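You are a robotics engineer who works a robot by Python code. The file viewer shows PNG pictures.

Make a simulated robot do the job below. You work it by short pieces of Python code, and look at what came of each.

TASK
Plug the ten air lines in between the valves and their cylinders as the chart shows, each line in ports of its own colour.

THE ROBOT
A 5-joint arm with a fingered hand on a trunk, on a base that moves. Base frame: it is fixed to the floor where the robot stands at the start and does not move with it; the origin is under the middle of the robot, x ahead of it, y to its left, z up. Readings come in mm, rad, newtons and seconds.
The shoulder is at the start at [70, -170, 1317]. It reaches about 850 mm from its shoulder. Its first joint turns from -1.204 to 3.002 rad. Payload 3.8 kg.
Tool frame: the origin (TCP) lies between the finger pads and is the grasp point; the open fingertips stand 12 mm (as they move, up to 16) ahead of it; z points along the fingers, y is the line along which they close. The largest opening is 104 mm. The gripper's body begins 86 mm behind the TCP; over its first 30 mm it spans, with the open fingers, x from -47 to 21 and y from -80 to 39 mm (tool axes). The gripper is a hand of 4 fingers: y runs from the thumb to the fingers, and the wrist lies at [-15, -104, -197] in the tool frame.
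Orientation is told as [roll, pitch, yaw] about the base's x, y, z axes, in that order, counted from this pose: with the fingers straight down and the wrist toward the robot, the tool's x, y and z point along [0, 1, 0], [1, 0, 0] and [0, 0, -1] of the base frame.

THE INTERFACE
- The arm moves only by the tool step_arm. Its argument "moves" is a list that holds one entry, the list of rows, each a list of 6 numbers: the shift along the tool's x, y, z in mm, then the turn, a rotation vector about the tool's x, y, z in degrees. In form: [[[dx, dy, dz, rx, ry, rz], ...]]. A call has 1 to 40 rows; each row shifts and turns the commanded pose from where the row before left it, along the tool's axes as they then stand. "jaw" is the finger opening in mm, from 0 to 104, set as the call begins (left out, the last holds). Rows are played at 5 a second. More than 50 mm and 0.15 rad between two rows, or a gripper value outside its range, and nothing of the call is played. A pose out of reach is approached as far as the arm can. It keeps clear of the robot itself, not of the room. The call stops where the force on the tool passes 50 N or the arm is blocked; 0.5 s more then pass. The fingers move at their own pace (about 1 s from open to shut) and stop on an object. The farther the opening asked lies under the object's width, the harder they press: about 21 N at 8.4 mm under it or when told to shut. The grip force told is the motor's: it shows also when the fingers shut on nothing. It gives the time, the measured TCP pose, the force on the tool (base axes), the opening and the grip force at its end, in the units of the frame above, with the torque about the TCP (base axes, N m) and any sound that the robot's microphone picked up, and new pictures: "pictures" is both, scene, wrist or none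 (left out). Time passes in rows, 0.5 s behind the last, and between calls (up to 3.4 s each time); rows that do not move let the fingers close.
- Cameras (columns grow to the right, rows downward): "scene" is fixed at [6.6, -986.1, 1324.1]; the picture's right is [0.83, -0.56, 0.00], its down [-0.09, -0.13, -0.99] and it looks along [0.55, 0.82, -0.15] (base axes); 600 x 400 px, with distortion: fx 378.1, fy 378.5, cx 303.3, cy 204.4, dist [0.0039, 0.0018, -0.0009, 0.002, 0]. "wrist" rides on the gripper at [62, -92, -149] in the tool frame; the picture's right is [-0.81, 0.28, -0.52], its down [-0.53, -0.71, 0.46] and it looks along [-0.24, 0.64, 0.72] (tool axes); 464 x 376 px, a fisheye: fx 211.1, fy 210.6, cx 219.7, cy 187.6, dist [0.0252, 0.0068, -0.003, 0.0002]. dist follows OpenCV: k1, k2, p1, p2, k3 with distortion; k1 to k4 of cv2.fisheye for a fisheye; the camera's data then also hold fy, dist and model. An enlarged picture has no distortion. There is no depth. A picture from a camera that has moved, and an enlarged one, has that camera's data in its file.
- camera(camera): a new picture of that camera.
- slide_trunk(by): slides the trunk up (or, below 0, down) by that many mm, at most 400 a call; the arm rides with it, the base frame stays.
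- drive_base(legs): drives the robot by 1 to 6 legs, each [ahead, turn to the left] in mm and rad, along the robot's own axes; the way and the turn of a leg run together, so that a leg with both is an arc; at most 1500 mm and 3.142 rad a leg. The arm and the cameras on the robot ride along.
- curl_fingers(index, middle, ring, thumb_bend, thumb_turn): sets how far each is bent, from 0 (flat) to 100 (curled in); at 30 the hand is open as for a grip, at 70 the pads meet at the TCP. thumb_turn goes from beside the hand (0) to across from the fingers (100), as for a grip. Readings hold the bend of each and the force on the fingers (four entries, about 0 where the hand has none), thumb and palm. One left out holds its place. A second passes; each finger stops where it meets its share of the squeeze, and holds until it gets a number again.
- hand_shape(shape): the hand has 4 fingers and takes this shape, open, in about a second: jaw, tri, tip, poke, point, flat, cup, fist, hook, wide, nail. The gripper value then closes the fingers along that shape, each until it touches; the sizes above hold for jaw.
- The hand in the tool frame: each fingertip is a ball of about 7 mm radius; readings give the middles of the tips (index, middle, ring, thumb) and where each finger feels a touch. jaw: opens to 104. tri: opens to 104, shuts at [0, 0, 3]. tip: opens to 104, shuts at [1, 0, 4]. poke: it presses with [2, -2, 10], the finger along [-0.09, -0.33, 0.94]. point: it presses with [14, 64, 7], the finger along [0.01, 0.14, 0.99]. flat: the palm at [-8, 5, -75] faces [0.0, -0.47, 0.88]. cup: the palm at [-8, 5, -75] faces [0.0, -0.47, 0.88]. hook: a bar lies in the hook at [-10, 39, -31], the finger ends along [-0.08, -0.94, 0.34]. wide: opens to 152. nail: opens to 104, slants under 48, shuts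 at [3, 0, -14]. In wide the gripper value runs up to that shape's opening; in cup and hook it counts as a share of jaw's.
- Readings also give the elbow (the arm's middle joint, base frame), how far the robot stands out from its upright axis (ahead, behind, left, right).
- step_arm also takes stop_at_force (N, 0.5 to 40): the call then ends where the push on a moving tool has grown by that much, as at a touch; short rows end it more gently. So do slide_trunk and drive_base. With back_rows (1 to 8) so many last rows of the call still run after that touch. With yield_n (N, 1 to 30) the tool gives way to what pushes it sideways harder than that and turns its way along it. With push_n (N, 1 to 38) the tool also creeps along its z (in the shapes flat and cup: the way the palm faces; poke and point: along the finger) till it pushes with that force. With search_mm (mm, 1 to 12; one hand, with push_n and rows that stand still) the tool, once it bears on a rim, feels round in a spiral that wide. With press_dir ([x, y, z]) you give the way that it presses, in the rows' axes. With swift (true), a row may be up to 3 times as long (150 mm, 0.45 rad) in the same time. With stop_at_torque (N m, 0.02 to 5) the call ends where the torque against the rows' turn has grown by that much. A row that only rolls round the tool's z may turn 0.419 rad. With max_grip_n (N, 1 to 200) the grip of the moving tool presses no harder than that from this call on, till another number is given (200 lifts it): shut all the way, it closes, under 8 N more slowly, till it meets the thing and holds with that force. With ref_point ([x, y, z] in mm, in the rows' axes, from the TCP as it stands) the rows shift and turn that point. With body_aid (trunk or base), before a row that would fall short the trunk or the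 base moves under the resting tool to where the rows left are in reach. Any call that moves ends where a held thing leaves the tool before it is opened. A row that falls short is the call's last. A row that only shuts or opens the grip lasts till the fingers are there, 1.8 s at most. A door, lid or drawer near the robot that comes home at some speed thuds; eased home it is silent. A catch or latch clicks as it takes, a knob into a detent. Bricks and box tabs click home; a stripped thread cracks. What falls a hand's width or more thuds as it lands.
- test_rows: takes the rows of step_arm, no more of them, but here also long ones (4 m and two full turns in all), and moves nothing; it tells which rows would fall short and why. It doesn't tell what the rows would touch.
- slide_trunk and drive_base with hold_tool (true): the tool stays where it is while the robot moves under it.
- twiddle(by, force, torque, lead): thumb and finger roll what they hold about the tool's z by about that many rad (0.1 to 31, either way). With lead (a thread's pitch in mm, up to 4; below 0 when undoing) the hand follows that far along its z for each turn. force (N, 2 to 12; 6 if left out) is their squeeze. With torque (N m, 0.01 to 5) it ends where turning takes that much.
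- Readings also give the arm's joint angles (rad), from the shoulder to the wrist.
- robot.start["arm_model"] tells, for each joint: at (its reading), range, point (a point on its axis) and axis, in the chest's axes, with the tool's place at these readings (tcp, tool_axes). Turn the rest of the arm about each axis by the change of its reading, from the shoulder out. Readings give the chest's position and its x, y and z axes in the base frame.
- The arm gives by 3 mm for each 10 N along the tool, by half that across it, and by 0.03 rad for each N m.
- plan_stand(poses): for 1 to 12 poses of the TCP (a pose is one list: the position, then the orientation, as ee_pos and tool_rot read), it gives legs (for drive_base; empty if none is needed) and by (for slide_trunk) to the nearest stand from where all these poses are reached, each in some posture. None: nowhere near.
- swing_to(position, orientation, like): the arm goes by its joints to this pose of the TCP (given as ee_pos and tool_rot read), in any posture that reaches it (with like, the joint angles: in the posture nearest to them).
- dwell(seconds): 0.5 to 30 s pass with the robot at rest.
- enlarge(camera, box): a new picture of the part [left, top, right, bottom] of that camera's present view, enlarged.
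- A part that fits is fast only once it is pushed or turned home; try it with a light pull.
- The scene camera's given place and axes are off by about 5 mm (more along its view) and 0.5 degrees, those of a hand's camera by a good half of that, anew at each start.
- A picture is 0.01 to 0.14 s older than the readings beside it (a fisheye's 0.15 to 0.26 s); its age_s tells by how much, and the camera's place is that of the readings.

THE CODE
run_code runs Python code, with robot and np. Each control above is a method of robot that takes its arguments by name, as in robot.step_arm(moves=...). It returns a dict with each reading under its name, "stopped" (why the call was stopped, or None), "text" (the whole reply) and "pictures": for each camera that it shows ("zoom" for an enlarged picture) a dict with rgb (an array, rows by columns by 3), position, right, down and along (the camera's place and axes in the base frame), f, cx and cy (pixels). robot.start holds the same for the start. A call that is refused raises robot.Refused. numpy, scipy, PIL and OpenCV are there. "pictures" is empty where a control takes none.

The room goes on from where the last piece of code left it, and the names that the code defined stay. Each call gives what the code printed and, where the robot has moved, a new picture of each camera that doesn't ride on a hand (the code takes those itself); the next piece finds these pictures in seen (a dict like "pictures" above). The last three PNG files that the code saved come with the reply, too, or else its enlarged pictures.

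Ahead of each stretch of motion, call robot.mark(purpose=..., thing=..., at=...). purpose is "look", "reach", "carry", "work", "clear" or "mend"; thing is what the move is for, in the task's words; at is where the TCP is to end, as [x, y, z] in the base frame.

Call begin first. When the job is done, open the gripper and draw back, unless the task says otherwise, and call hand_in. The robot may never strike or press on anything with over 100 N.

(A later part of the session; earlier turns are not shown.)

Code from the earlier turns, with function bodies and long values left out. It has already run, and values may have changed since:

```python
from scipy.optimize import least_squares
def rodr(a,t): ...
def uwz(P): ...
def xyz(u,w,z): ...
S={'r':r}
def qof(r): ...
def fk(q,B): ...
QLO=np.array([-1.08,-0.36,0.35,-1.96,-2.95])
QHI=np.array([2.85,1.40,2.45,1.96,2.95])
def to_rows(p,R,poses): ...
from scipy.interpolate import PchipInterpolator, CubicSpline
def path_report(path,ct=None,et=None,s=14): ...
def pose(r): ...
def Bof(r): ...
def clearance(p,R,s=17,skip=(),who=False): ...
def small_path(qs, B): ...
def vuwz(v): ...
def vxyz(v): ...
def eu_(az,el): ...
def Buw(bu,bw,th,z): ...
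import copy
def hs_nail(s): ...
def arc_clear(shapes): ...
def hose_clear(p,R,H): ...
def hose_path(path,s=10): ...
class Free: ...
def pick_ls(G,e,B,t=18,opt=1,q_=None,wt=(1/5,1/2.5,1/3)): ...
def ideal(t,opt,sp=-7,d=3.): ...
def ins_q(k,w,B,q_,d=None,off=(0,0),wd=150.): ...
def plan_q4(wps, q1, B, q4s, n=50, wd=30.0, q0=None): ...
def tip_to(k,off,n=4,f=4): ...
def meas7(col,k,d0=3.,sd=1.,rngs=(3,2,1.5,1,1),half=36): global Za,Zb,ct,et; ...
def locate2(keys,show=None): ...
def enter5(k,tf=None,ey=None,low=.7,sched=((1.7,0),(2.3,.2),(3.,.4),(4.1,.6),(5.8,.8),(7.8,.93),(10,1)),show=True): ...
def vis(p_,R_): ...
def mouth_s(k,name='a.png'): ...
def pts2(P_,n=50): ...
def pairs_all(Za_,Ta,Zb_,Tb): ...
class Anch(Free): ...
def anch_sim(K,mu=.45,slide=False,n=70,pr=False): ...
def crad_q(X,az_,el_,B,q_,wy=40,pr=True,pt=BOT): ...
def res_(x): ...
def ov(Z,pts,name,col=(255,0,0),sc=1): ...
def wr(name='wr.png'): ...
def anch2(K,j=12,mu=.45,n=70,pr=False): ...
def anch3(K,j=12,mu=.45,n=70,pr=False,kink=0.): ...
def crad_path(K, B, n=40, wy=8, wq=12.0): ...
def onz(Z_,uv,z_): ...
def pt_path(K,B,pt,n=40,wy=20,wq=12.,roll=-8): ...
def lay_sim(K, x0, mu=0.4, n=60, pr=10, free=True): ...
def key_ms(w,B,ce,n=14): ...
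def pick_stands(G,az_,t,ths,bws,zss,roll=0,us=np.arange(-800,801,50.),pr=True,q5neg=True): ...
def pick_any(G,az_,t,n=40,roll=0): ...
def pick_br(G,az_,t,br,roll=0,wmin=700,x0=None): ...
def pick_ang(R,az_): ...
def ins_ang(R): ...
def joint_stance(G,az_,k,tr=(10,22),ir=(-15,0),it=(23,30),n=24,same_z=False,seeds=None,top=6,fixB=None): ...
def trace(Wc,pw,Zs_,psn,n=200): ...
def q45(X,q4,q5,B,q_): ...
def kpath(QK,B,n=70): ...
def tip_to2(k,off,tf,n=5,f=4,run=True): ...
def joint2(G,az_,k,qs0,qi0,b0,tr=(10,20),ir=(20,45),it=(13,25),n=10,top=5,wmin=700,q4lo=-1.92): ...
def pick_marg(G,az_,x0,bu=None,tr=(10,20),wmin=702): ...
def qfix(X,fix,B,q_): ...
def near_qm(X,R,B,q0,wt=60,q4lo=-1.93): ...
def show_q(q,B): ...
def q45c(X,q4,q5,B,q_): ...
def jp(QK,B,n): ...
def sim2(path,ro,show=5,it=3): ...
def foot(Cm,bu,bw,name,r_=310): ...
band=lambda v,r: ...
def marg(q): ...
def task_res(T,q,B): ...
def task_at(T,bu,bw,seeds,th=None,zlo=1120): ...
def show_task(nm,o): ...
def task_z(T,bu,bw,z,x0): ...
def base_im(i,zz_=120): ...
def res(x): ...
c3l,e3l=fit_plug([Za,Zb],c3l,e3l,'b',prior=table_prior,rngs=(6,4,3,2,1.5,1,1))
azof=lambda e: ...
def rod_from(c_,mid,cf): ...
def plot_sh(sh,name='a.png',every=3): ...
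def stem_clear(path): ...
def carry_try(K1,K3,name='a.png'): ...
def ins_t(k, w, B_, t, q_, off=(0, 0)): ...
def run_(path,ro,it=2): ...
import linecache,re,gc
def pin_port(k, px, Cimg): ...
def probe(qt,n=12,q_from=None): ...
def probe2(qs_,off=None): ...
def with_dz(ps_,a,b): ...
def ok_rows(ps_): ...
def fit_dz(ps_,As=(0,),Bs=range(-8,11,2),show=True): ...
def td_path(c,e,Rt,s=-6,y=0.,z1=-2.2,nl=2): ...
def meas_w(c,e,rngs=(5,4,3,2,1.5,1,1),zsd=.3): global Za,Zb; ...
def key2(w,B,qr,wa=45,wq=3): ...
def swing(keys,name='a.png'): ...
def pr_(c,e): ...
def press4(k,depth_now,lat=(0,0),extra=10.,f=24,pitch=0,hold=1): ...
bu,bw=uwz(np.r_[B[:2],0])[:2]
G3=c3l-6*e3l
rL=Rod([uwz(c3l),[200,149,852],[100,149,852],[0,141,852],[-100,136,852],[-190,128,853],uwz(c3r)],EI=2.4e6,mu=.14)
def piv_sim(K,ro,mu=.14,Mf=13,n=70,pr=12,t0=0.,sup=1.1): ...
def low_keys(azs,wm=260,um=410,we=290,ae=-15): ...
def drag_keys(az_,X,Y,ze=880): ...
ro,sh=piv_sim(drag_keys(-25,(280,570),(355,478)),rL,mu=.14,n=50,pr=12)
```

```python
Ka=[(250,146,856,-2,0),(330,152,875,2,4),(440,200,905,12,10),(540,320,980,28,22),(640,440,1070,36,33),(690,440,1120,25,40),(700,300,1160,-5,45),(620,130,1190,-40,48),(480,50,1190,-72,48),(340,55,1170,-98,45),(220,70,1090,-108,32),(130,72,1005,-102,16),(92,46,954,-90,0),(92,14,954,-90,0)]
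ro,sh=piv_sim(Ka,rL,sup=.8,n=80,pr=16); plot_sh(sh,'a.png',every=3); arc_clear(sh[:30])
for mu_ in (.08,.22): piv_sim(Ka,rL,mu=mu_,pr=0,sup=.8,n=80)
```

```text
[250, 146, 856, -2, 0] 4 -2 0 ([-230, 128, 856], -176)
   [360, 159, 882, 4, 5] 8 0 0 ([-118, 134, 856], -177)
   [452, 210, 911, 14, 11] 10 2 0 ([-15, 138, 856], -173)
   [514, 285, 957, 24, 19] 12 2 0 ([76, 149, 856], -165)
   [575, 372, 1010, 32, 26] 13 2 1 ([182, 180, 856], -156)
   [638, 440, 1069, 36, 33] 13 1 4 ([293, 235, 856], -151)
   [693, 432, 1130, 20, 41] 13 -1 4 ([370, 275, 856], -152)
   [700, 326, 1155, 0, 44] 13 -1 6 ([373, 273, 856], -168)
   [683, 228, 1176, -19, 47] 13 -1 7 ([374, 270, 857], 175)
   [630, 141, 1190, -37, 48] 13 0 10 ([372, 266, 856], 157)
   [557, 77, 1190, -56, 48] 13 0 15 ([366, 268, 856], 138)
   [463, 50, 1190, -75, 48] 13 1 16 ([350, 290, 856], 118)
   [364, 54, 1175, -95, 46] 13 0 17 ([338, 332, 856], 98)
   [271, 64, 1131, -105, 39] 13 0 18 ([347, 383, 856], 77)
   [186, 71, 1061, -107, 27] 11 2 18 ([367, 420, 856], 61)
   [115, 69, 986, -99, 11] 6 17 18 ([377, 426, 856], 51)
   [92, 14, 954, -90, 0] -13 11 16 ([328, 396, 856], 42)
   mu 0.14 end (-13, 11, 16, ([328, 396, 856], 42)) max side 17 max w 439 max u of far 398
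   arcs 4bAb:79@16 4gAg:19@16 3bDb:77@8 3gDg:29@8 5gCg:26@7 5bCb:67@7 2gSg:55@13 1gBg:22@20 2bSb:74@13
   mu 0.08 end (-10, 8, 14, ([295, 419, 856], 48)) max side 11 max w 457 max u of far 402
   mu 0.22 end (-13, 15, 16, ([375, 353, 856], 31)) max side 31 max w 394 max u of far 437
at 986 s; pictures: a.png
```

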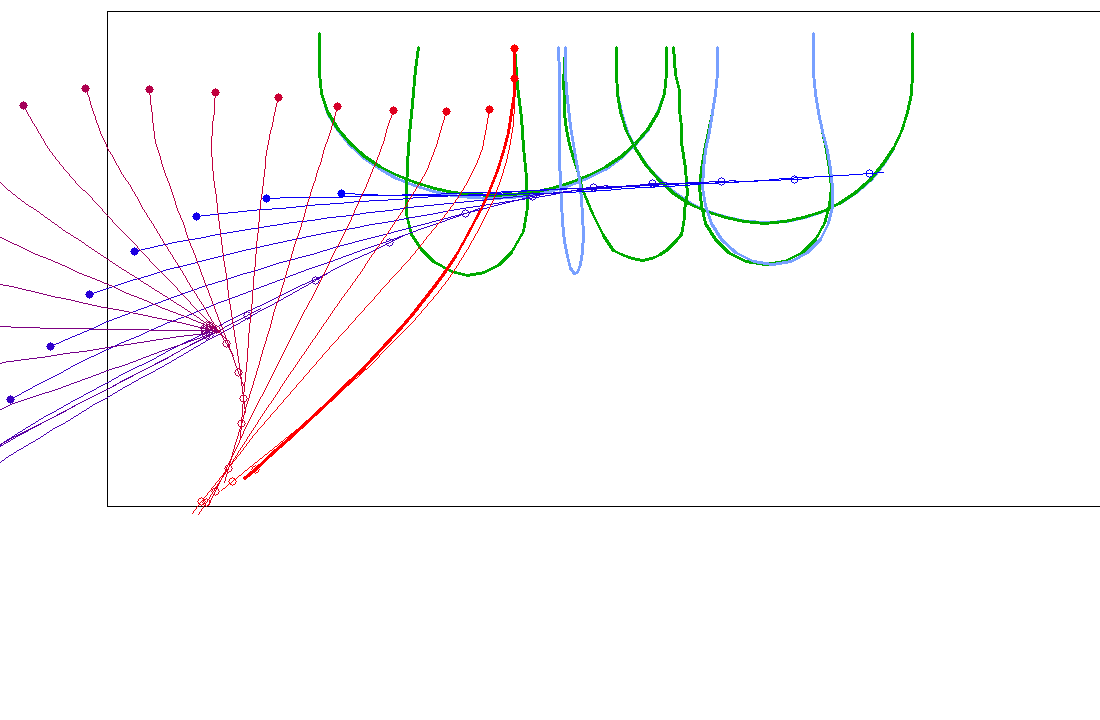

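```python
Kb=[(250,146,856,-2,0),(330,152,875,2,4),(440,190,905,10,10),(540,260,990,18,24),(610,300,1100,15,36),(595,220,1180,-10,45),(520,105,1220,-45,50),(400,40,1235,-80,52),(270,40,1220,-105,50),(160,62,1130,-112,36),(115,68,1010,-102,16),(92,46,954,-90,0),(92,14,954,-90,0)]
ro,sh=piv_sim(Kb,rL,sup=.8,n=80,pr=16); plot_sh(sh,'a.png',every=3); arc_clear(sh[:30])
for mu_ in (.08,.22): piv_sim(Kb,rL,mu=mu_,pr=0,sup=.8,n=80)
ct3,et3=ideal(12,1,sp=-6,d=1.)
def traj_fit(Ks,Bs,qstart,wp=.35,wa=25,ws=6,qend=None,init=None,ce=None):
    c_,e_=ce or (ct3,et3); n=len(Ks); X=[xyz(*k[:3]) for k in Ks]; D=[vxyz(eu_(*k[3:5])) for k in Ks]; lo=QLO+.04; lo[1]=-.1; lo[2]=.45; lo[3]=-1.9; hi=QHI-.05; hi[2]=2.35
    def res(x):
        Q=x.reshape(n,5); out=[]
        for q,Xi,Di,Bi in zip(Q,X,D,Bs): p,R=fk(q,Bi); out+= [(p+R@c_-Xi)*wp,wa*(R@e_-Di)]
        Qa=np.vstack([qstart,Q]+([qend] if qend is not None else [])); out+=[ws*np.diff(Qa,2,axis=0).ravel(),ws*.4*np.diff(Qa,axis=0).ravel()]; return np.concatenate(out)
    x0=np.clip(init if init is not None else np.tile(qstart,(n,1)),lo+.01,hi-.01); Q=least_squares(res,x0.ravel(),bounds=(np.tile(lo,n),np.tile(hi,n)),max_nfev=60).x.reshape(n,5)
    for q,Bi in zip(Q,Bs): p,R=fk(q,Bi); v=vuwz(R@e_); print('   ',np.round(uwz(p+R@c_)),'az,el',np.round(np.degrees([np.arctan2(v[1],v[0]),np.arcsin(v[2])])),'roll',round(np.degrees(np.arcsin(R[2,1]))),np.round(q,2))
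    return Q
B45=Buw(bu,bw,45,1357); qp3,a_,_=pick_ls(G3,e3l,B45,12,1,q_=np.array([-.81,1.17,1.21,.11,1.88])); print(qp3,a_)
Q=traj_fit(Kb[1:9],[B45]*8,qp3)
```

```text
[250, 146, 856, -2, 0] 4 -2 0 ([-230, 128, 856], -176)
   [345, 155, 879, 3, 5] 8 0 0 ([-133, 134, 856], -177)
   [434, 187, 902, 10, 10] 9 1 0 ([-38, 137, 856], -175)
   [501, 231, 949, 16, 18] 11 1 0 ([48, 143, 856], -171)
   [560, 272, 1013, 18, 27] 13 1 0 ([140, 159, 856], -166)
   [609, 300, 1094, 15, 35] 13 0 5 ([239, 187, 856], -162)
   [603, 256, 1157, 1, 42] 13 -2 6 ([269, 196, 857], -166)
   [582, 188, 1194, -19, 47] 13 -2 6 ([276, 195, 858], -175)
   [536, 122, 1216, -39, 49] 13 -1 9 ([276, 192, 859], 172)
   [478, 71, 1228, -59, 51] 13 1 12 ([273, 190, 858], 158)
   [405, 40, 1235, -79, 52] 13 2 14 ([259, 197, 858], 142)
   [321, 40, 1229, -97, 51] 13 2 14 ([223, 234, 858], 126)
   [239, 43, 1207, -108, 48] 13 2 17 ([201, 280, 856], 106)
   [167, 61, 1140, -112, 38] 10 3 19 ([194, 382, 856], 98)
   [132, 67, 1061, -108, 25] 7 6 19 ([216, 450, 853], 89)
   [103, 64, 980, -96, 8] 3 6 19 ([248, 472, 799], 66)
   [92, 14, 954, -90, 0] -13 7 17 ([232, 447, 826], 63)
   mu 0.14 end (-13, 7, 17, ([232, 447, 826], 63)) max side 9 max w 488 max u of far 300
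   arcs 4bAb:79@18 4gAg:19@18 3bDb:77@9 3gDg:29@10 5gCg:26@8 5bCb:67@8 2gSg:55@15 1gBg:26@17 2bSb:75@15
   mu 0.08 end (-11, 5, 17, ([200, 459, 830], 69)) max side 7 max w 491 max u of far 306
   mu 0.22 end (-13, 12, 16, ([335, 393, 856], 41)) max side 26 max w 434 max u of far 379
[-0.84  1.2   1.26  0.02  1.88] [ 0.04 12.   -0.08]
    [330. 152. 874.] az,el [2. 3.] roll -2 [-0.88  1.3   1.48 -0.09  1.96]
    [439. 190. 905.] az,el [12. 13.] roll -4 [-0.88  1.35  1.72 -0.08  1.99]
    [548. 257. 978.] az,el [24. 38.] roll -5 [-0.82  1.35  1.86  0.24  2.1 ]
    [ 616.  297. 1091.] az,el [23. 65.] roll -7 [-0.69  1.35  1.97  0.53  2.44]
    [ 598.  219. 1173.] az,el [-24.  75.] roll -14 [-0.45  1.35  1.72  0.87  2.9 ]
    [ 521.  103. 1212.] az,el [ 5. 79.] roll -5 [-0.25  1.35  1.31  1.08  2.9 ]
    [ 400.   38. 1228.] az,el [12. 79.] roll -1 [-0.15  1.35  0.86  1.3   2.9 ]
    [ 277.   36. 1213.] az,el [-8. 75.] roll -4 [-0.16  1.35  0.45  1.48  2.9 ]
at 986 s; pictures: a.png
```

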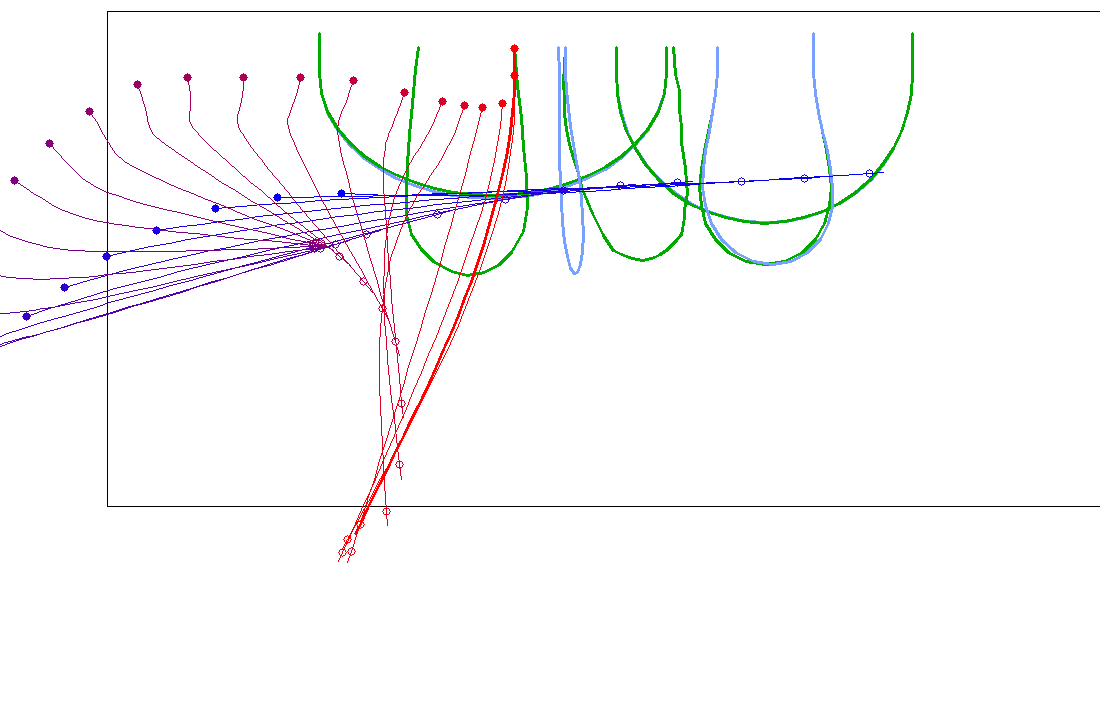

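```python
Kc=[(250,146,856,-2,0),(330,152,875,2,4),(440,185,905,9,12),(535,245,990,16,30),(570,300,1120,20,50),(520,345,1270,15,68),(430,380,1372,0,82),(370,340,1345,-110,80),(305,255,1270,-128,66),(215,155,1150,-125,45),(135,80,1020,-110,22),(92,46,954,-90,0),(92,14,954,-90,0)]
def dir_sim(K,ro,mu=.14,n=80,pr=16,sup=.75):
    ro=copy.deepcopy(ro); ro.mu=mu; K=np.array(K,float); D=np.array([eu_(*k[3:5]) for k in K]); d=np.r_[0,np.cumsum(np.linalg.norm(np.diff(K[:,:3],axis=0),axis=1)+60*np.linalg.norm(np.diff(D,axis=0),axis=1))]; f=PchipInterpolator(d/d[-1],np.c_[K[:,:3],D]); sh=[]; log=[]
    for s_ in np.linspace(0,1,n):
        k=f(s_); e_=k[3:]/np.linalg.norm(k[3:])
        for it in range(3): m=(ro.step0 if s_<sup else ro.step)(k[:3],e_,it=18)
        sh.append(ro.x.copy()); log.append((np.round(k[:3]).astype(int).tolist(),np.round(np.degrees([np.arctan2(e_[1],e_[0]),np.arcsin(e_[2])])).astype(int).tolist(),np.round(m/1e3).astype(int).tolist(),ro.far()))
    if pr:
        for i in list(range(0,n,n//pr))+[n-1]: print('  ',*log[i])
    print('   mu',mu,'end',log[-1][2:],'max w',round(max(x[-3:,1].max() for x in sh)),'max u of far',round(max(x[-3:,0].max() for x in sh))); return ro,sh
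ro,sh=dir_sim(Kc,rL,pr=20); plot_sh(sh,'a.png',every=3)
for mu_ in (.08,.25): dir_sim(Kc,rL,mu=mu_,pr=0)
B55=Buw(bu,bw,55,1430); qp3,a_,_=pick_ls(G3,e3l,B55,10,1,q_=np.array([-.72,.94,.94,.12,1.7])); print(qp3,a_)
init=np.array([[-.75,1,1.2,0,1.8],[-.7,1.1,1.6,-.2,1.9],[-.6,1.2,1.9,-.3,2.2],[-.5,1.3,2.1,-.4,2.5],[-.2,1.3,2.2,-.6,2.8],[0,1.3,2.3,-1,2.85],[0,1.3,2.2,-1.3,2.85],[0,1.3,2,-1.5,2.8]])
Q=traj_fit(Kc[1:9],[B55]*8,qp3,init=init)
```

```text
[250, 146, 856] [-2, 0] [0, -2, -4] ([-230, 128, 856], -176)
   [327, 152, 874] [2, 4] [0, 0, -7] ([-153, 133, 856], -177)
   [402, 170, 892] [7, 9] [1, 1, -8] ([-74, 136, 856], -177)
   [465, 197, 919] [11, 15] [2, 1, -8] ([-2, 139, 856], -174)
   [518, 230, 965] [15, 25] [3, 2, -8] ([71, 145, 856], -171)
   [548, 260, 1021] [17, 35] [5, 2, -8] ([133, 155, 856], -166)
   [567, 289, 1089] [19, 46] [7, 3, -7] ([202, 174, 856], -163)
   [565, 312, 1158] [20, 55] [7, 3, -6] ([255, 193, 856], -158)
   [540, 333, 1230] [18, 63] [7, 1, -3] ([292, 213, 860], -152)
   [506, 354, 1296] [14, 71] [6, 0, -2] ([343, 250, 865], -143)
   [455, 376, 1362] [9, 78] [8, 1, -2] ([437, 374, 881], -171)
   [399, 366, 1363] [-63, 85] [2, -3, 0] ([396, 372, 882], 117)
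   [351, 319, 1329] [-120, 76] [-9, -8, -3] ([381, 360, 866], 32)
   [315, 268, 1283] [-128, 68] [-8, -10, -5] ([419, 402, 862], 52)
   [277, 223, 1235] [-129, 60] [-8, -10, -8] ([426, 411, 859], 52)
   [239, 180, 1185] [-128, 51] [-8, -10, -11] ([427, 413, 856], 50)
   [203, 143, 1132] [-123, 42] [-6, -10, -13] ([427, 414, 856], 47)
   [168, 110, 1075] [-117, 33] [-1, -9, -14] ([425, 413, 856], 44)
   [135, 80, 1020] [-110, 22] [3, -8, -16] ([414, 403, 856], 41)
   [97, 59, 962] [-93, 3] [15, -2, -21] ([387, 388, 856], 34)
   [92, 14, 954] [-90, 0] [12, 0, -8] ([351, 373, 856], 36)
   mu 0.14 end ([12, 0, -8], ([351, 373, 856], 36)) max w 424 max u of far 443
   mu 0.08 end ([10, 0, -8], ([341, 379, 856], 36)) max w 418 max u of far 461
   mu 0.25 end ([15, 0, -8], ([363, 366, 856], 35)) max w 410 max u of far 443
[-0.69  0.92  0.88  0.18  1.69] [-0.37  9.96  0.54]
    [330. 152. 874.] az,el [2. 3.] roll -2 [-0.79  1.    1.18  0.06  1.8 ]
    [439. 185. 907.] az,el [ 9. 13.] roll -5 [-0.85  1.07  1.47  0.02  1.9 ]
    [534. 244. 989.] az,el [19. 35.] roll -14 [-0.94  1.29  1.63  0.38  2.17]
    [ 566.  299. 1119.] az,el [15. 67.] roll -16 [-0.87  1.35  1.58  1.09  2.45]
    [ 540.  348. 1257.] az,el [-72.  76.] roll -4 [-0.73  1.35  1.68  1.67  2.78]
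    [ 512.  114. 1195.] az,el [-55.  36.] roll 12 [-0.51  1.35  2.35 -1.9   2.9 ]
    [ 446.  172. 1114.] az,el [-53.  18.] roll 19 [-0.83  1.35  2.35 -1.9   2.9 ]
    [ 343.  170. 1080.] az,el [-57.   8.] roll 32 [-1.01  1.35  2.14 -1.9   2.9 ]
at 986 s; pictures: a.png
```

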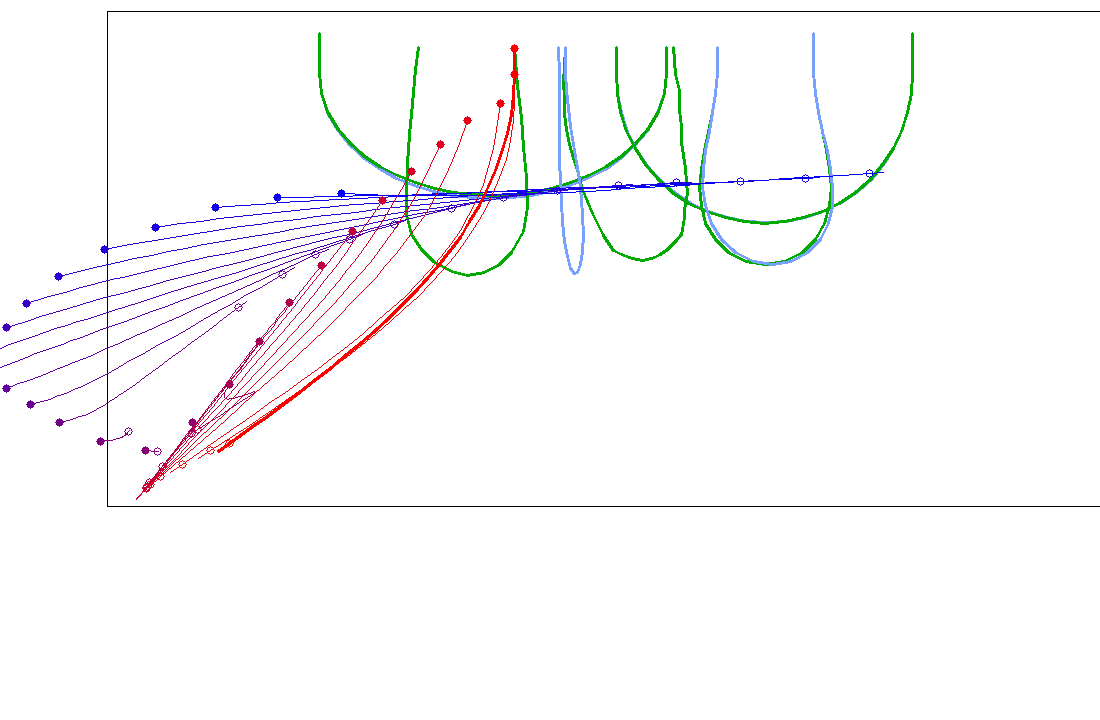

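```python
B=Bof(S['r']); q0=qof(S['r'])
def probe3(keys,n=36):
    qs_=PchipInterpolator(np.arange(len(keys)+1),np.array([q0]+list(keys)))(np.linspace(0,len(keys),n+1)[1:]); tx=robot.test_rows(moves=[to_rows(*pose(S['r']),small_path(qs_,B))])['text'].split('\n')[0]
    m=re.search(r'row (\d+)',tx); print(np.round(keys[-1],2),'OK' if not m else (m.group(1),np.round(qs_[int(m.group(1))-1],2),tx[tx.find('(')+8:][:150]))
probe3([np.array([.2,1.2,1.5,-1.3,2.]),np.array([0,1.8,1.6,-1.,2.5])])
probe3([np.array([.2,1.2,1.5,-1.,2.2]),np.array([-.1,1.35,1.9,0,2.8]),np.array([-.1,1.7,1.9,1.,2.8])])
probe3([np.array([.2,1.2,1.5,-1.,2.2]),np.array([-.1,1.3,1.9,0,2.8]),np.array([-.3,1.3,1.9,1.6,2.9])])
probe3([np.array([.2,1.2,1.5,-1.,2.2]),np.array([-.1,1.3,2.,-.3,2.8]),np.array([-.1,1.3,2.5,.3,2.99])])
```

```text
[ 0.   1.8  1.6 -1.   2.5] OK
[-0.1  1.7  1.9  1.   2.8] ('21', array([-0.07,  1.31,  1.86, -0.28,  2.73]), " the arm can't take that pose from this posture; short by 12.0 mm and 0.035 rad; another posture of the arm reaches the last pose; with body_aid the r")
[-0.3  1.3  1.9  1.6  2.9] ('21', array([-0.04,  1.29,  1.86, -0.32,  2.71]), " the arm can't take that pose from this posture; short by 12.0 mm and 0.052 rad; no clear posture reaches the last pose from here; with body_aid the r")
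[-0.1   1.3   2.5   0.3   2.99] ('26', array([-0.1 ,  1.3 ,  2.08, -0.19,  2.85]), " the arm can't take that pose from this posture; short by 22.0 mm and 0.07 rad; no clear posture reaches the last pose from here; with body_aid the ro")
at 986 s; pictures: scene
```

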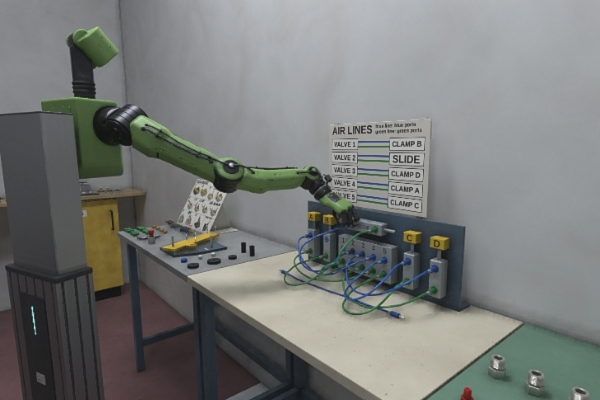

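```python
for z in (1330,1357):
  for th in (29,31,33,35):
    B_=Buw(bu,bw,th,z); out=[]
    for w_ in (15,0,-18,-27): q_=ins_t('1b',w_,B_,16,np.array([.5,.9,.9,-1.3,1.6])); p_,R_=fk(q_,B_); out.append((int(ins_ang(R_)[2]),np.round(clearance(p_,R_,9))[[0,2]].astype(int).tolist(),round(q_[2],2),hose_clear(p_,R_,hs_nail(9))['2bSb'][:2]))
    print(z,th,out)
def traj_fit(Ks,Bs,qstart,wp=.35,wa=25,ws=6,qend=None,init=None,ce=None,show=True):
    c_,e_=ce or (ct3,et3); n=len(Ks); X=[xyz(*k[:3]) for k in Ks]; D=[vxyz(eu_(*k[3:5])) for k in Ks]; lo=QLO+.04; lo[1]=-.1; lo[2]=.45; lo[3]=-1.9; hi=QHI-.05; hi[2]=2.35; hi[1]=1.75; hi[3]=1.7
    def res(x):
        Q=x.reshape(n,5); out=[]
        for q,Xi,Di,Bi in zip(Q,X,D,Bs): p,R=fk(q,Bi); out+= [(p+R@c_-Xi)*wp,wa*(R@e_-Di)]
        Qa=np.vstack(([qstart] if qstart is not None else [])+[Q]+([qend] if qend is not None else [])); out+=[ws*np.diff(Qa,2,axis=0).ravel(),ws*.4*np.diff(Qa,axis=0).ravel()]; return np.concatenate(out)
    x0=np.clip(init if init is not None else np.tile(qstart,(n,1)),lo+.01,hi-.01); Q=least_squares(res,x0.ravel(),bounds=(np.tile(lo,n),np.tile(hi,n)),max_nfev=80).x.reshape(n,5)
    if show:
      for q,Bi in zip(Q,Bs): p,R=fk(q,Bi); v=vuwz(R@e_); print('   ',np.round(uwz(p+R@c_)),'az,el',np.round(np.degrees([np.arctan2(v[1],v[0]),np.arcsin(v[2])])),'roll',round(np.degrees(np.arcsin(R[2,1]))),'fingers',np.round(vuwz(R[:,2]),1),np.round(q,2))
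    return Q
B45=Buw(bu,bw,45,1357); B32=Buw(bu,bw,32,1357); qp3,a_,_=pick_ls(G3,e3l,B45,12,1,q_=np.array([-.81,1.17,1.21,.11,1.88])); qi=ins_t('1b',15,B32,15,np.array([.5,.9,.9,-1.3,1.6]))
Ku=[(330,152,875,2,4),(440,180,905,8,12),(530,220,990,12,30),(555,240,1120,12,52),(510,235,1270,10,70),(445,225,1375,0,84)]
Qu=traj_fit(Ku,[B45]*6,qp3)
p_,R_=fk(Qu[-1],B32); print('after turn',uwz(p_+R_@ct3))
Kd=[(290,215,1335,-128,80),(240,170,1265,-130,68),(185,120,1160,-128,48),(130,75,1025,-112,22)]
Qd=traj_fit(Kd,[B32]*4,Qu[-1],qend=qi,init=np.array([Qu[-1]+(qi-Qu[-1])*f for f in (.15,.35,.6,.85)])); print(qi)
```

```text
1330 29 [(-6, [28, 15], np.float64(1.01), (10, 1)), (-4, [24, 6], np.float64(0.89), (9, 1)), (0, [11, 3], np.float64(0.71), (7, 2)), (2, [2, 2], np.float64(0.57), (7, 14))]
1330 31 [(-9, [25, 15], np.float64(1.03), (11, 1)), (-6, [20, 7], np.float64(0.92), (9, 1)), (-3, [11, 5], np.float64(0.75), (8, 1)), (0, [2, 3], np.float64(0.63), (9, 14))]
1330 33 [(-12, [24, 16], np.float64(1.04), (12, 1)), (-9, [16, 7], np.float64(0.94), (10, 1)), (-6, [11, 5], np.float64(0.78), (9, 1)), (-3, [2, 5], np.float64(0.68), (11, 14))]
1330 35 [(-14, [20, 17], np.float64(1.05), (13, 1)), (-12, [14, 8], np.float64(0.95), (11, 1)), (-8, [11, 6], np.float64(0.81), (10, 1)), (-6, [2, 6], np.float64(0.71), (12, 1))]
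1357 29 [(-4, [31, 14], np.float64(0.91), (10, 1)), (-2, [28, 6], np.float64(0.78), (8, 2)), (1, [11, 2], np.float64(0.54), (5, 2)), (4, [3, 0], np.float64(0.37), (6, 2))]
1357 31 [(-7, [28, 15], np.float64(0.93), (11, 1)), (-4, [23, 6], np.float64(0.81), (9, 1)), (0, [11, 3], np.float64(0.6), (7, 2)), (2, [2, 1], np.float64(0.4), (7, 14))]
1357 33 [(-9, [25, 15], np.float64(0.95), (11, 1)), (-7, [19, 7], np.float64(0.83), (9, 1)), (-3, [11, 5], np.float64(0.64), (9, 1)), (0, [2, 3], np.float64(0.49), (9, 14))]
1357 35 [(-12, [24, 16], np.float64(0.96), (12, 1)), (-9, [16, 7], np.float64(0.85), (10, 1)), (-6, [11, 5], np.float64(0.67), (9, 1)), (-3, [2, 5], np.float64(0.55), (10, 14))]
    [330. 152. 875.] az,el [2. 3.] roll -2 fingers [ 0.3  0.  -1. ] [-0.89  1.31  1.5  -0.11  1.99]
    [437. 182. 911.] az,el [ 8. 13.] roll -7 fingers [ 0.4  0.2 -0.9] [-0.92  1.44  1.72 -0.1   2.14]
    [530. 220. 989.] az,el [13. 33.] roll -20 fingers [ 0.5  0.5 -0.6] [-0.91  1.67  1.75  0.34  2.47]
    [ 555.  240. 1120.] az,el [12. 53.] roll -26 fingers [ 0.5  0.8 -0.2] [-0.75  1.75  1.62  1.01  2.74]
    [ 511.  235. 1268.] az,el [26. 71.] roll -15 fingers [ 0.3  1.  -0. ] [-0.44  1.71  1.45  1.6   2.9 ]
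    [ 484.  204. 1370.] az,el [94. 67.] roll 10 fingers [ 0.4  0.9 -0.1] [-0.02  1.58  1.31  1.7   2.9 ]
after turn [ 366.93  236.   1370.02]
    [ 309.  187. 1327.] az,el [72. 73.] roll 9 fingers [ 0.8  0.6 -0. ] [-0.06  1.48  1.05  1.7   2.9 ]
    [ 243.  162. 1258.] az,el [62. 81.] roll 6 fingers [0.9 0.4 0.1] [-0.09  1.33  0.77  1.7   2.9 ]
    [ 189.  110. 1150.] az,el [-46.  78.] roll -8 fingers [ 1.  -0.1  0.1] [-0.2   1.23  0.67  1.32  2.9 ]
    [ 125.   59. 1011.] az,el [-92.  42.] roll -3 fingers [ 0.  -0.8 -0.6] [-0.34  1.16  1.48 -0.97  2.9 ]
[ 0.33  0.88  0.93 -1.26  1.79]
at 986 s; pictures: none, as the robot has not moved
```

```python
T5=('p',G3,azof(e3l),(7,15)); T6=('i','1b',(15,18),(-7,-6)); T7=('i','Bb',(15,22),(-8,30)); T8=('p',xyz(345,362,854),35,(11,20))
sP5=[[-.7,.9,1.2,0,1.6,50,1400],[-.2,.6,1.6,-.8,1.1,50,1350],[.2,.2,1.6,-1.3,.5,30,1300]]; sI6=[[.3,.8,1.,-1.3,2.0,55,1330],[.2,.7,1.1,-1.3,2.4,75,1300]]; sP8=[[-.9,.7,1.3,.3,1.,70,1430],[-.3,.5,1.9,-.8,.5,70,1350]]
for bu_,bw_ in ((300,745),(200,745),(100,760),(0,790),(-80,800)):
    print(bu_,bw_)
    for z in (1290,1350,1410):
        o6=task_z(T6,bu_,bw_,z,sI6[0]); th=o6[1][5]; s_=[]
        for T,sd in ((T5,sP5),(T8,sP8),(T7,sI6)): o=task_at(T,bu_,bw_,sd,th=th); s_.append(f'{o[0]:.1f} z{o[1][6]:.0f} {np.round(o[1][:5],1).tolist()} {np.round(o[2]).astype(int).tolist()}')
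        print('  1b',round(o6[0],1),round(th),z,np.round(o6[1][:5],1).tolist(),'| L3',s_[0],'| far',s_[1],'| Bb',s_[2][:10],s_[2][-13:])
```

```text
300 745
  1b 0.8 46 1290 [0.3, 0.8, 1.4, -1.8, 2.0] | L3 1.5 z1480 [-0.1, 0.5, 1.2, -0.6, 0.9] [-1, 5, 0] | far 5.1 z1480 [-0.4, 0.1, 1.6, -0.6, 0.3] [-4, 2, 0] | Bb 0.0 z1348  1] [0, 17, 5]
  1b 0.0 49 1350 [0.2, 0.8, 1.3, -1.7, 2.1] | L3 1.6 z1480 [-0.1, 0.5, 1.2, -0.6, 1.0] [-1, 5, 0] | far 4.8 z1480 [-0.4, 0.2, 1.6, -0.6, 0.3] [-4, 3, 0] | Bb 0.0 z1359  1] [0, 15, 3]
  1b 0.0 52 1410 [0.2, 0.8, 1.1, -1.5, 2.2] | L3 1.6 z1480 [-0.2, 0.5, 1.2, -0.6, 1.1] [-1, 5, 1] | far 4.1 z1480 [-0.5, 0.2, 1.7, -0.5, 0.4] [-4, 4, 0] | Bb 0.0 z1363  ] [0, 16, -2]
200 745
  1b 4.1 54 1290 [0.3, 0.8, 1.5, -1.9, 2.1] | L3 0.0 z1416 [-0.1, 0.5, 1.5, -0.9, 1.1] [0, 7, 0] | far 2.0 z1480 [-0.3, 0.1, 1.6, -0.6, 0.3] [-2, 8, 0] | Bb 0.0 z1375  2] [0, 16, 8]
  1b 0.3 57 1350 [0.2, 0.8, 1.3, -1.8, 2.2] | L3 0.0 z1427 [-0.1, 0.5, 1.4, -0.8, 1.2] [0, 7, 0] | far 1.7 z1480 [-0.3, 0.1, 1.6, -0.6, 0.4] [-2, 8, 0] | Bb 0.0 z1374  3] [0, 19, 5]
  1b 0.0 60 1410 [0.2, 0.8, 1.1, -1.7, 2.3] | L3 0.0 z1435 [-0.2, 0.6, 1.4, -0.8, 1.2] [0, 7, 0] | far 1.3 z1480 [-0.4, 0.2, 1.6, -0.6, 0.5] [-1, 9, 0] | Bb 0.0 z1375  4] [0, 22, 2]
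100 760
  1b 7.1 62 1290 [0.3, 0.8, 1.4, -1.9, 2.2] | L3 0.0 z1373 [-0.0, 0.5, 1.5, -1.1, 1.2] [0, 8, 0] | far 0.0 z1458 [-0.2, 0.1, 1.5, -0.7, 0.5] [0, 12, 0] | Bb 0.0 z1367  ] [0, 22, 11]
  1b 1.1 66 1350 [0.3, 0.8, 1.2, -1.9, 2.3] | L3 0.0 z1402 [-0.1, 0.6, 1.4, -1.0, 1.3] [0, 9, 0] | far 0.0 z1466 [-0.2, 0.2, 1.5, -0.6, 0.6] [0, 12, 0] | Bb 0.0 z1376  3] [0, 15, 5]
  1b 0.0 69 1410 [0.3, 0.8, 0.9, -1.7, 2.3] | L3 0.0 z1420 [-0.1, 0.6, 1.4, -0.9, 1.4] [0, 10, 0] | far 0.0 z1472 [-0.2, 0.2, 1.5, -0.6, 0.7] [0, 13, 0] | Bb 0.0 z1378  4] [0, 22, 3]
0 790
  1b 2.7 76 1290 [0.5, 0.9, 1.0, -1.9, 2.3] | L3 0.0 z1413 [0.1, 0.6, 1.2, -0.9, 1.4] [0, 9, 0] | far 0.0 z1424 [-0.1, 0.3, 1.5, -0.8, 0.8] [0, 13, 0] | Bb 0.0 z1313  4] [0, 22, 7]
  1b 0.0 78 1350 [0.4, 0.9, 0.8, -1.7, 2.3] | L3 0.0 z1429 [0.1, 0.6, 1.1, -0.8, 1.4] [0, 9, 0] | far 0.0 z1425 [-0.1, 0.3, 1.5, -0.8, 0.8] [0, 13, 0] | Bb 0.0 z1317  4] [0, 22, 5]
  1b 0.5 83 1410 [0.5, 0.8, 0.5, -1.5, 2.4] | L3 0.0 z1462 [-0.0, 0.6, 0.9, -0.6, 1.6] [0, 15, 0] | far 0.0 z1446 [-0.1, 0.4, 1.5, -0.7, 1.0] [0, 14, 0] | Bb 0.0 z1354  4] [0, 22, 1]
-80 800
  1b 0.0 87 1290 [0.6, 1.0, 0.7, -1.8, 2.3] | L3 0.0 z1445 [0.2, 0.6, 0.8, -0.6, 1.5] [0, 13, 0] | far 0.0 z1426 [0.0, 0.4, 1.3, -0.8, 1.0] [0, 12, 0] | Bb 0.0 z1317  4] [0, 22, 9]
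  1b 2.1 89 1350 [0.6, 0.9, 0.5, -1.6, 2.4] | L3 0.0 z1460 [0.2, 0.6, 0.7, -0.6, 1.5] [0, 14, 0] | far 0.0 z1438 [-0.0, 0.4, 1.3, -0.7, 1.0] [0, 12, 0] | Bb 0.0 z1324  4] [0, 22, 7]
  1b 9.0 89 1410 [0.5, 0.9, 0.4, -1.3, 2.4] | L3 0.0 z1459 [0.2, 0.6, 0.7, -0.6, 1.5] [0, 14, 0] | far 0.0 z1438 [-0.0, 0.4, 1.3, -0.7, 1.0] [0, 12, 0] | Bb 0.0 z1325  4] [0, 22, 7]
at 986 s; pictures: none, as the robot has not moved
```

```python
for bu_,bw_,th,z in ((50,775,73,1400),(80,765,70,1405),(50,775,74,1385)):
    B_=Buw(bu_,bw_,th,z); print(bu_,bw_,th,z); out=[]
    for w_ in (15,0,-18,-27): q_=ins_t('1b',w_,B_,16,np.array([.3,.8,.9,-1.7,2.3])); p_,R_=fk(q_,B_); out.append((int(ins_ang(R_)[2]),np.round(clearance(p_,R_,9))[[0,2]].astype(int).tolist(),np.round(q_[2:4],2).tolist()))
    print('  ',out); print('  ',[ (np.round(pick_ls(G3,e3l,B_,t,1,q_=np.array([0,.6,1.3,-1,1.4]))[1],1).tolist()) for t in (6,10,14)])
BN=Buw(65,770,71.5,1400); qp3,a_,_=pick_ls(G3,e3l,BN,10,1,q_=np.array([0,.6,1.3,-1,1.4])); print(qp3,a_); qi=ins_t('1b',15,BN,15,np.array([.3,.8,.9,-1.7,2.3])); ct3,et3=ideal(10,1,sp=-6,d=1.)
Ku=[(330,152,875,2,4),(440,183,905,8,12),(530,235,990,14,28),(555,280,1120,18,48),(490,315,1270,15,66),(395,335,1378,0,84),(335,290,1340,-125,80),(275,220,1265,-128,66),(200,140,1150,-125,46),(135,80,1025,-110,22)]
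Qall=traj_fit(Ku,[BN]*10,qp3,qend=qi,init=np.array([qp3+(qi-qp3)*f+np.array([0,.5,.5,.3,.8])*np.sin(np.pi*f) for f in np.linspace(0,1,12)[1:-1]])); print(qi)
```

```text
50 775 73 1400
   [(-7, [27, 15], [0.97, -1.78]), (-6, [21, 6], [0.88, -1.72]), (-4, [11, 5], [0.77, -1.63]), (-2, [2, 5], [0.7, -1.58])]
   [[-0.3, 5.9, 0.4], [-0.9, 9.9, 1.0], [-1.3, 13.9, 1.4]]
80 765 70 1405
   [(-7, [27, 15], [1.05, -1.8]), (-6, [20, 7], [0.97, -1.74]), (-4, [11, 5], [0.87, -1.66]), (-3, [2, 5], [0.81, -1.62])]
   [[0.1, 6.0, -0.1], [-0.5, 9.9, 0.6], [-0.9, 13.9, 1.0]]
50 775 74 1385
   [(-10, [25, 15], [1.0, -1.84]), (-8, [18, 7], [0.92, -1.77]), (-6, [11, 6], [0.81, -1.69]), (-5, [2, 5], [0.75, -1.64])]
   [[-1.2, 5.8, 1.6], [-1.7, 9.8, 2.1], [-1.9, 13.9, 2.3]]
[-0.1   0.61  1.39 -0.95  1.42] [-0.8   9.9   0.91]
    [330. 152. 875.] az,el [2. 4.] roll 1 fingers [ 0.2 -0.  -1. ] [ 0.06  0.53  1.35 -0.94  1.28]
    [439. 183. 905.] az,el [ 8. 12.] roll 0 fingers [ 0.4  0.  -0.9] [ 0.23  0.39  1.3  -0.89  1.17]
    [530. 235. 990.] az,el [14. 27.] roll 4 fingers [ 0.6  0.1 -0.8] [ 0.28  0.28  1.46 -0.84  1.19]
    [ 554.  280. 1120.] az,el [17. 49.] roll 7 fingers [ 0.9  0.1 -0.5] [ 0.24  0.25  1.78 -0.82  1.39]
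    [ 487.  312. 1269.] az,el [30. 74.] roll 6 fingers [ 1.   0.2 -0.1] [ 0.09  0.47  2.19 -0.73  1.91]
    [ 433.  335. 1375.] az,el [41. 86.] roll 1 fingers [0.9 0.4 0.1] [-0.01  1.14  2.35 -0.52  2.77]
    [ 414.  257. 1331.] az,el [-35.  76.] roll -9 fingers [ 1.   0.1 -0. ] [-0.06  1.2   2.35 -0.9   2.9 ]
    [ 300.  172. 1252.] az,el [-89.  52.] roll -26 fingers [ 0.7 -0.6 -0.3] [ 0.12  0.91  2.35 -1.9   2.9 ]
    [ 216.  129. 1143.] az,el [-76.  44.] roll -10 fingers [ 0.4 -0.7 -0.6] [-0.13  0.99  2.14 -1.9   2.9 ]
    [ 137.   76. 1021.] az,el [-97.  31.] roll -6 fingers [ 0.  -0.7 -0.7] [ 0.03  0.81  1.57 -1.9   2.9 ]
[ 0.28  0.77  1.   -1.8   2.36]
at 986 s; pictures: none, as the robot has not moved
```

```python
def arm_sim(path,ro,ce,mu=.14,Mf=10,pr=16,sup=.75,it=3):
    ro=copy.deepcopy(ro); ro.mu=mu; c_,e_=ce; s0=-6.; g=c_+e_*s0; dv=0.; sh=[]; log=[]; trav=0
    for i,(p,R) in enumerate(path):
        for j in range(it):
            e2=rodr(np.array([0,1.,0]),np.radians(dv))@e_; cw=uwz(p+R@(g-e2*s0)); ew=vuwz(R@e2); m=(ro.step0 if i<sup*len(path) else ro.step)(cw,ew,it=18); mt=R.T@vxyz(m)/1e3; dn=np.cross(e2,[0,1.,0]); Mu=mt@dn
            if abs(Mu)>Mf and j>0: d_=np.sign(Mu)*min(4,(abs(Mu)-Mf)*.8); dv+=d_; trav+=abs(d_)
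        sh.append(ro.x.copy()); log.append((np.round(cw).astype(int).tolist(),np.round(np.degrees([np.arctan2(ew[1],ew[0]),np.arcsin(ew[2])])).astype(int).tolist(),'M',round(Mu),round(mt[1]),'t',round(np.degrees(np.arctan2(e2[2],e2[0]))),ro.far()))
    n=len(path)
    if pr:
        for i in list(range(0,n,max(1,n//pr)))+[n-1]: print('  ',*log[i])
    print('   mu',mu,'end',log[-1][2:],'pivot travel',round(trav),'max w',round(max(x[-3:,1].max() for x in sh)),'max u of far',round(max(x[-3:,0].max() for x in sh))); return ro,sh
BN=Buw(5,788,78,1380); qp3,a_,_=pick_ls(G3,e3l,BN,11,1,q_=np.array([0,.6,1.3,-1,1.4])); print(qp3,a_); qi=ins_t('1b',15,BN,15,np.array([.3,.8,.9,-1.7,2.3])); ct3,et3=ideal(11,1,sp=-6,d=1.)
print([(int(ins_ang(fk(q_,BN)[1])[2]),np.round(clearance(*fk(q_,BN),9))[[0,2]].astype(int).tolist(),np.round(q_[2:4],2).tolist()) for q_ in [ins_t('1b',w_,BN,16,qi) for w_ in (15,0,-18,-27)]])
Ku=[(330,152,875,2,4),(440,180,905,8,12),(520,225,990,13,28),(535,262,1120,17,50),(465,290,1270,15,68),(380,300,1378,0,84),(325,260,1340,-125,80),(265,195,1265,-128,66),(195,128,1150,-125,46),(135,78,1025,-110,22)]
Qall=traj_fit(Ku,[BN]*10,qp3,qend=qi,init=Qall); print(qi)
path=jp([qp3]+list(Qall)+[qi],BN,90); ro,sh=arm_sim(path+[fk(ins_t('1b',-18,BN,16,qi),BN)],rL,(ct3,et3),pr=22); plot_sh(sh,'a.png',every=3); hose_path(path[6:],9); path_report(path[3:],ct3,et3,9)
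```

```text
[-0.05  0.67  1.34 -1.    1.52] [-2.18 10.81  2.71]
[(-8, [26, 15], [0.85, -1.79]), (-6, [20, 7], [0.76, -1.72]), (-3, [11, 5], [0.64, -1.62]), (-1, [2, 4], [0.56, -1.56])]
    [331. 151. 874.] az,el [2. 4.] roll 3 fingers [ 0.3 -0.  -1. ] [ 0.12  0.59  1.27 -0.95  1.36]
    [439. 181. 906.] az,el [ 8. 13.] roll 2 fingers [ 0.4  0.  -0.9] [ 0.32  0.46  1.17 -0.85  1.25]
    [520. 225. 990.] az,el [13. 28.] roll 5 fingers [ 0.6  0.  -0.8] [ 0.36  0.39  1.33 -0.79  1.32]
    [ 534.  262. 1120.] az,el [16. 51.] roll 6 fingers [ 0.9  0.1 -0.5] [ 0.3   0.43  1.67 -0.76  1.61]
    [ 464.  289. 1270.] az,el [18. 70.] roll 4 fingers [ 1.   0.1 -0.1] [ 0.16  0.74  2.12 -0.86  2.16]
    [ 407.  288. 1379.] az,el [-2. 81.] roll -1 fingers [1.  0.1 0. ] [ 0.13  1.18  2.35 -1.08  2.76]
    [ 358.  223. 1339.] az,el [-67.  71.] roll -14 fingers [ 0.9 -0.3 -0. ] [ 0.14  1.14  2.35 -1.5   2.9 ]
    [ 280.  190. 1266.] az,el [-66.  59.] roll -13 fingers [ 0.7 -0.6 -0.3] [ 0.04  1.13  2.35 -1.9   2.9 ]
    [ 211.  115. 1143.] az,el [-72.  46.] roll -7 fingers [ 0.4 -0.7 -0.5] [-0.07  1.05  1.99 -1.9   2.9 ]
    [ 139.   70. 1019.] az,el [-96.  32.] roll -5 fingers [ 0.  -0.7 -0.7] [ 0.11  0.85  1.44 -1.9   2.9 ]
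[ 0.38  0.81  0.83 -1.79  2.35]
   [250, 146, 853] [-4, 0] M 3 3 t 11 ([-230, 128, 856], -176)
   [313, 149, 870] [1, 3] M 7 0 t 11 ([-167, 133, 856], -177)
   [380, 161, 887] [5, 7] M 8 -1 t 11 ([-97, 136, 856], -177)
   [440, 181, 906] [8, 13] M 7 -1 t 11 ([-33, 137, 856], -176)
   [493, 210, 948] [11, 22] M 8 -1 t 11 ([36, 142, 856], -172)
   [526, 229, 1007] [14, 31] M 10 -2 t 11 ([97, 149, 856], -170)
   [536, 245, 1070] [15, 42] M 10 -2 t 10 ([148, 158, 856], -168)
   [532, 265, 1130] [16, 53] M 9 -2 t 10 ([192, 169, 856], -164)
   [511, 275, 1184] [17, 61] M 7 -1 t 10 ([216, 177, 858], -161)
   [482, 283, 1235] [19, 67] M 6 -1 t 10 ([234, 185, 861], -157)
   [457, 291, 1287] [19, 73] M 4 0 t 10 ([271, 204, 864], -153)
   [428, 296, 1350] [23, 78] M 8 -2 t 10 ([411, 289, 870], -157)
   [408, 290, 1379] [1, 81] M 6 0 t 10 ([395, 290, 898], -179)
   [383, 249, 1358] [-58, 77] M 6 7 t 10 ([373, 265, 878], 121)
   [344, 213, 1327] [-69, 69] M 0 7 t 10 ([358, 259, 867], -6)
   [292, 192, 1281] [-68, 62] M 4 10 t 10 ([366, 260, 862], 3)
   [274, 183, 1249] [-66, 58] M 9 9 t 10 ([392, 265, 859], 6)
   [244, 146, 1191] [-71, 58] M 11 7 t 3 ([418, 273, 856], 15)
   [204, 110, 1135] [-78, 60] M 10 3 t -4 ([429, 280, 856], 20)
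   [174, 89, 1082] [-87, 56] M 9 -1 t -6 ([448, 294, 856], 20)
   [148, 76, 1031] [-96, 50] M 5 -7 t -6 ([467, 310, 856], 20)
   [118, 58, 996] [-97, 35] M -5 -24 t 2 ([461, 310, 856], 21)
   [98, 47, 962] [-90, 14] M -5 -28 t 6 ([443, 306, 856], 20)
   [92, 13, 955] [-89, 10] M -7 -18 t 6 ([414, 300, 856], 19)
   mu 0.14 end ('M', -7, -18, 't', 6, ([414, 300, 856], 19)) pivot travel 28 max w 315 max u of far 479
   hand-hose {}
[[328, 147, 866], [481, 192, 919], [558, 247, 1073], [517, 282, 1224], [442, 297, 1365], [378, 230, 1379], [284, 173, 1285], [202, 81, 1143], [120, 35, 1018]]
min clr wall 24 table 13 plugs 15 tip w min 16 z min 866
at 986 s; pictures: a.png
```

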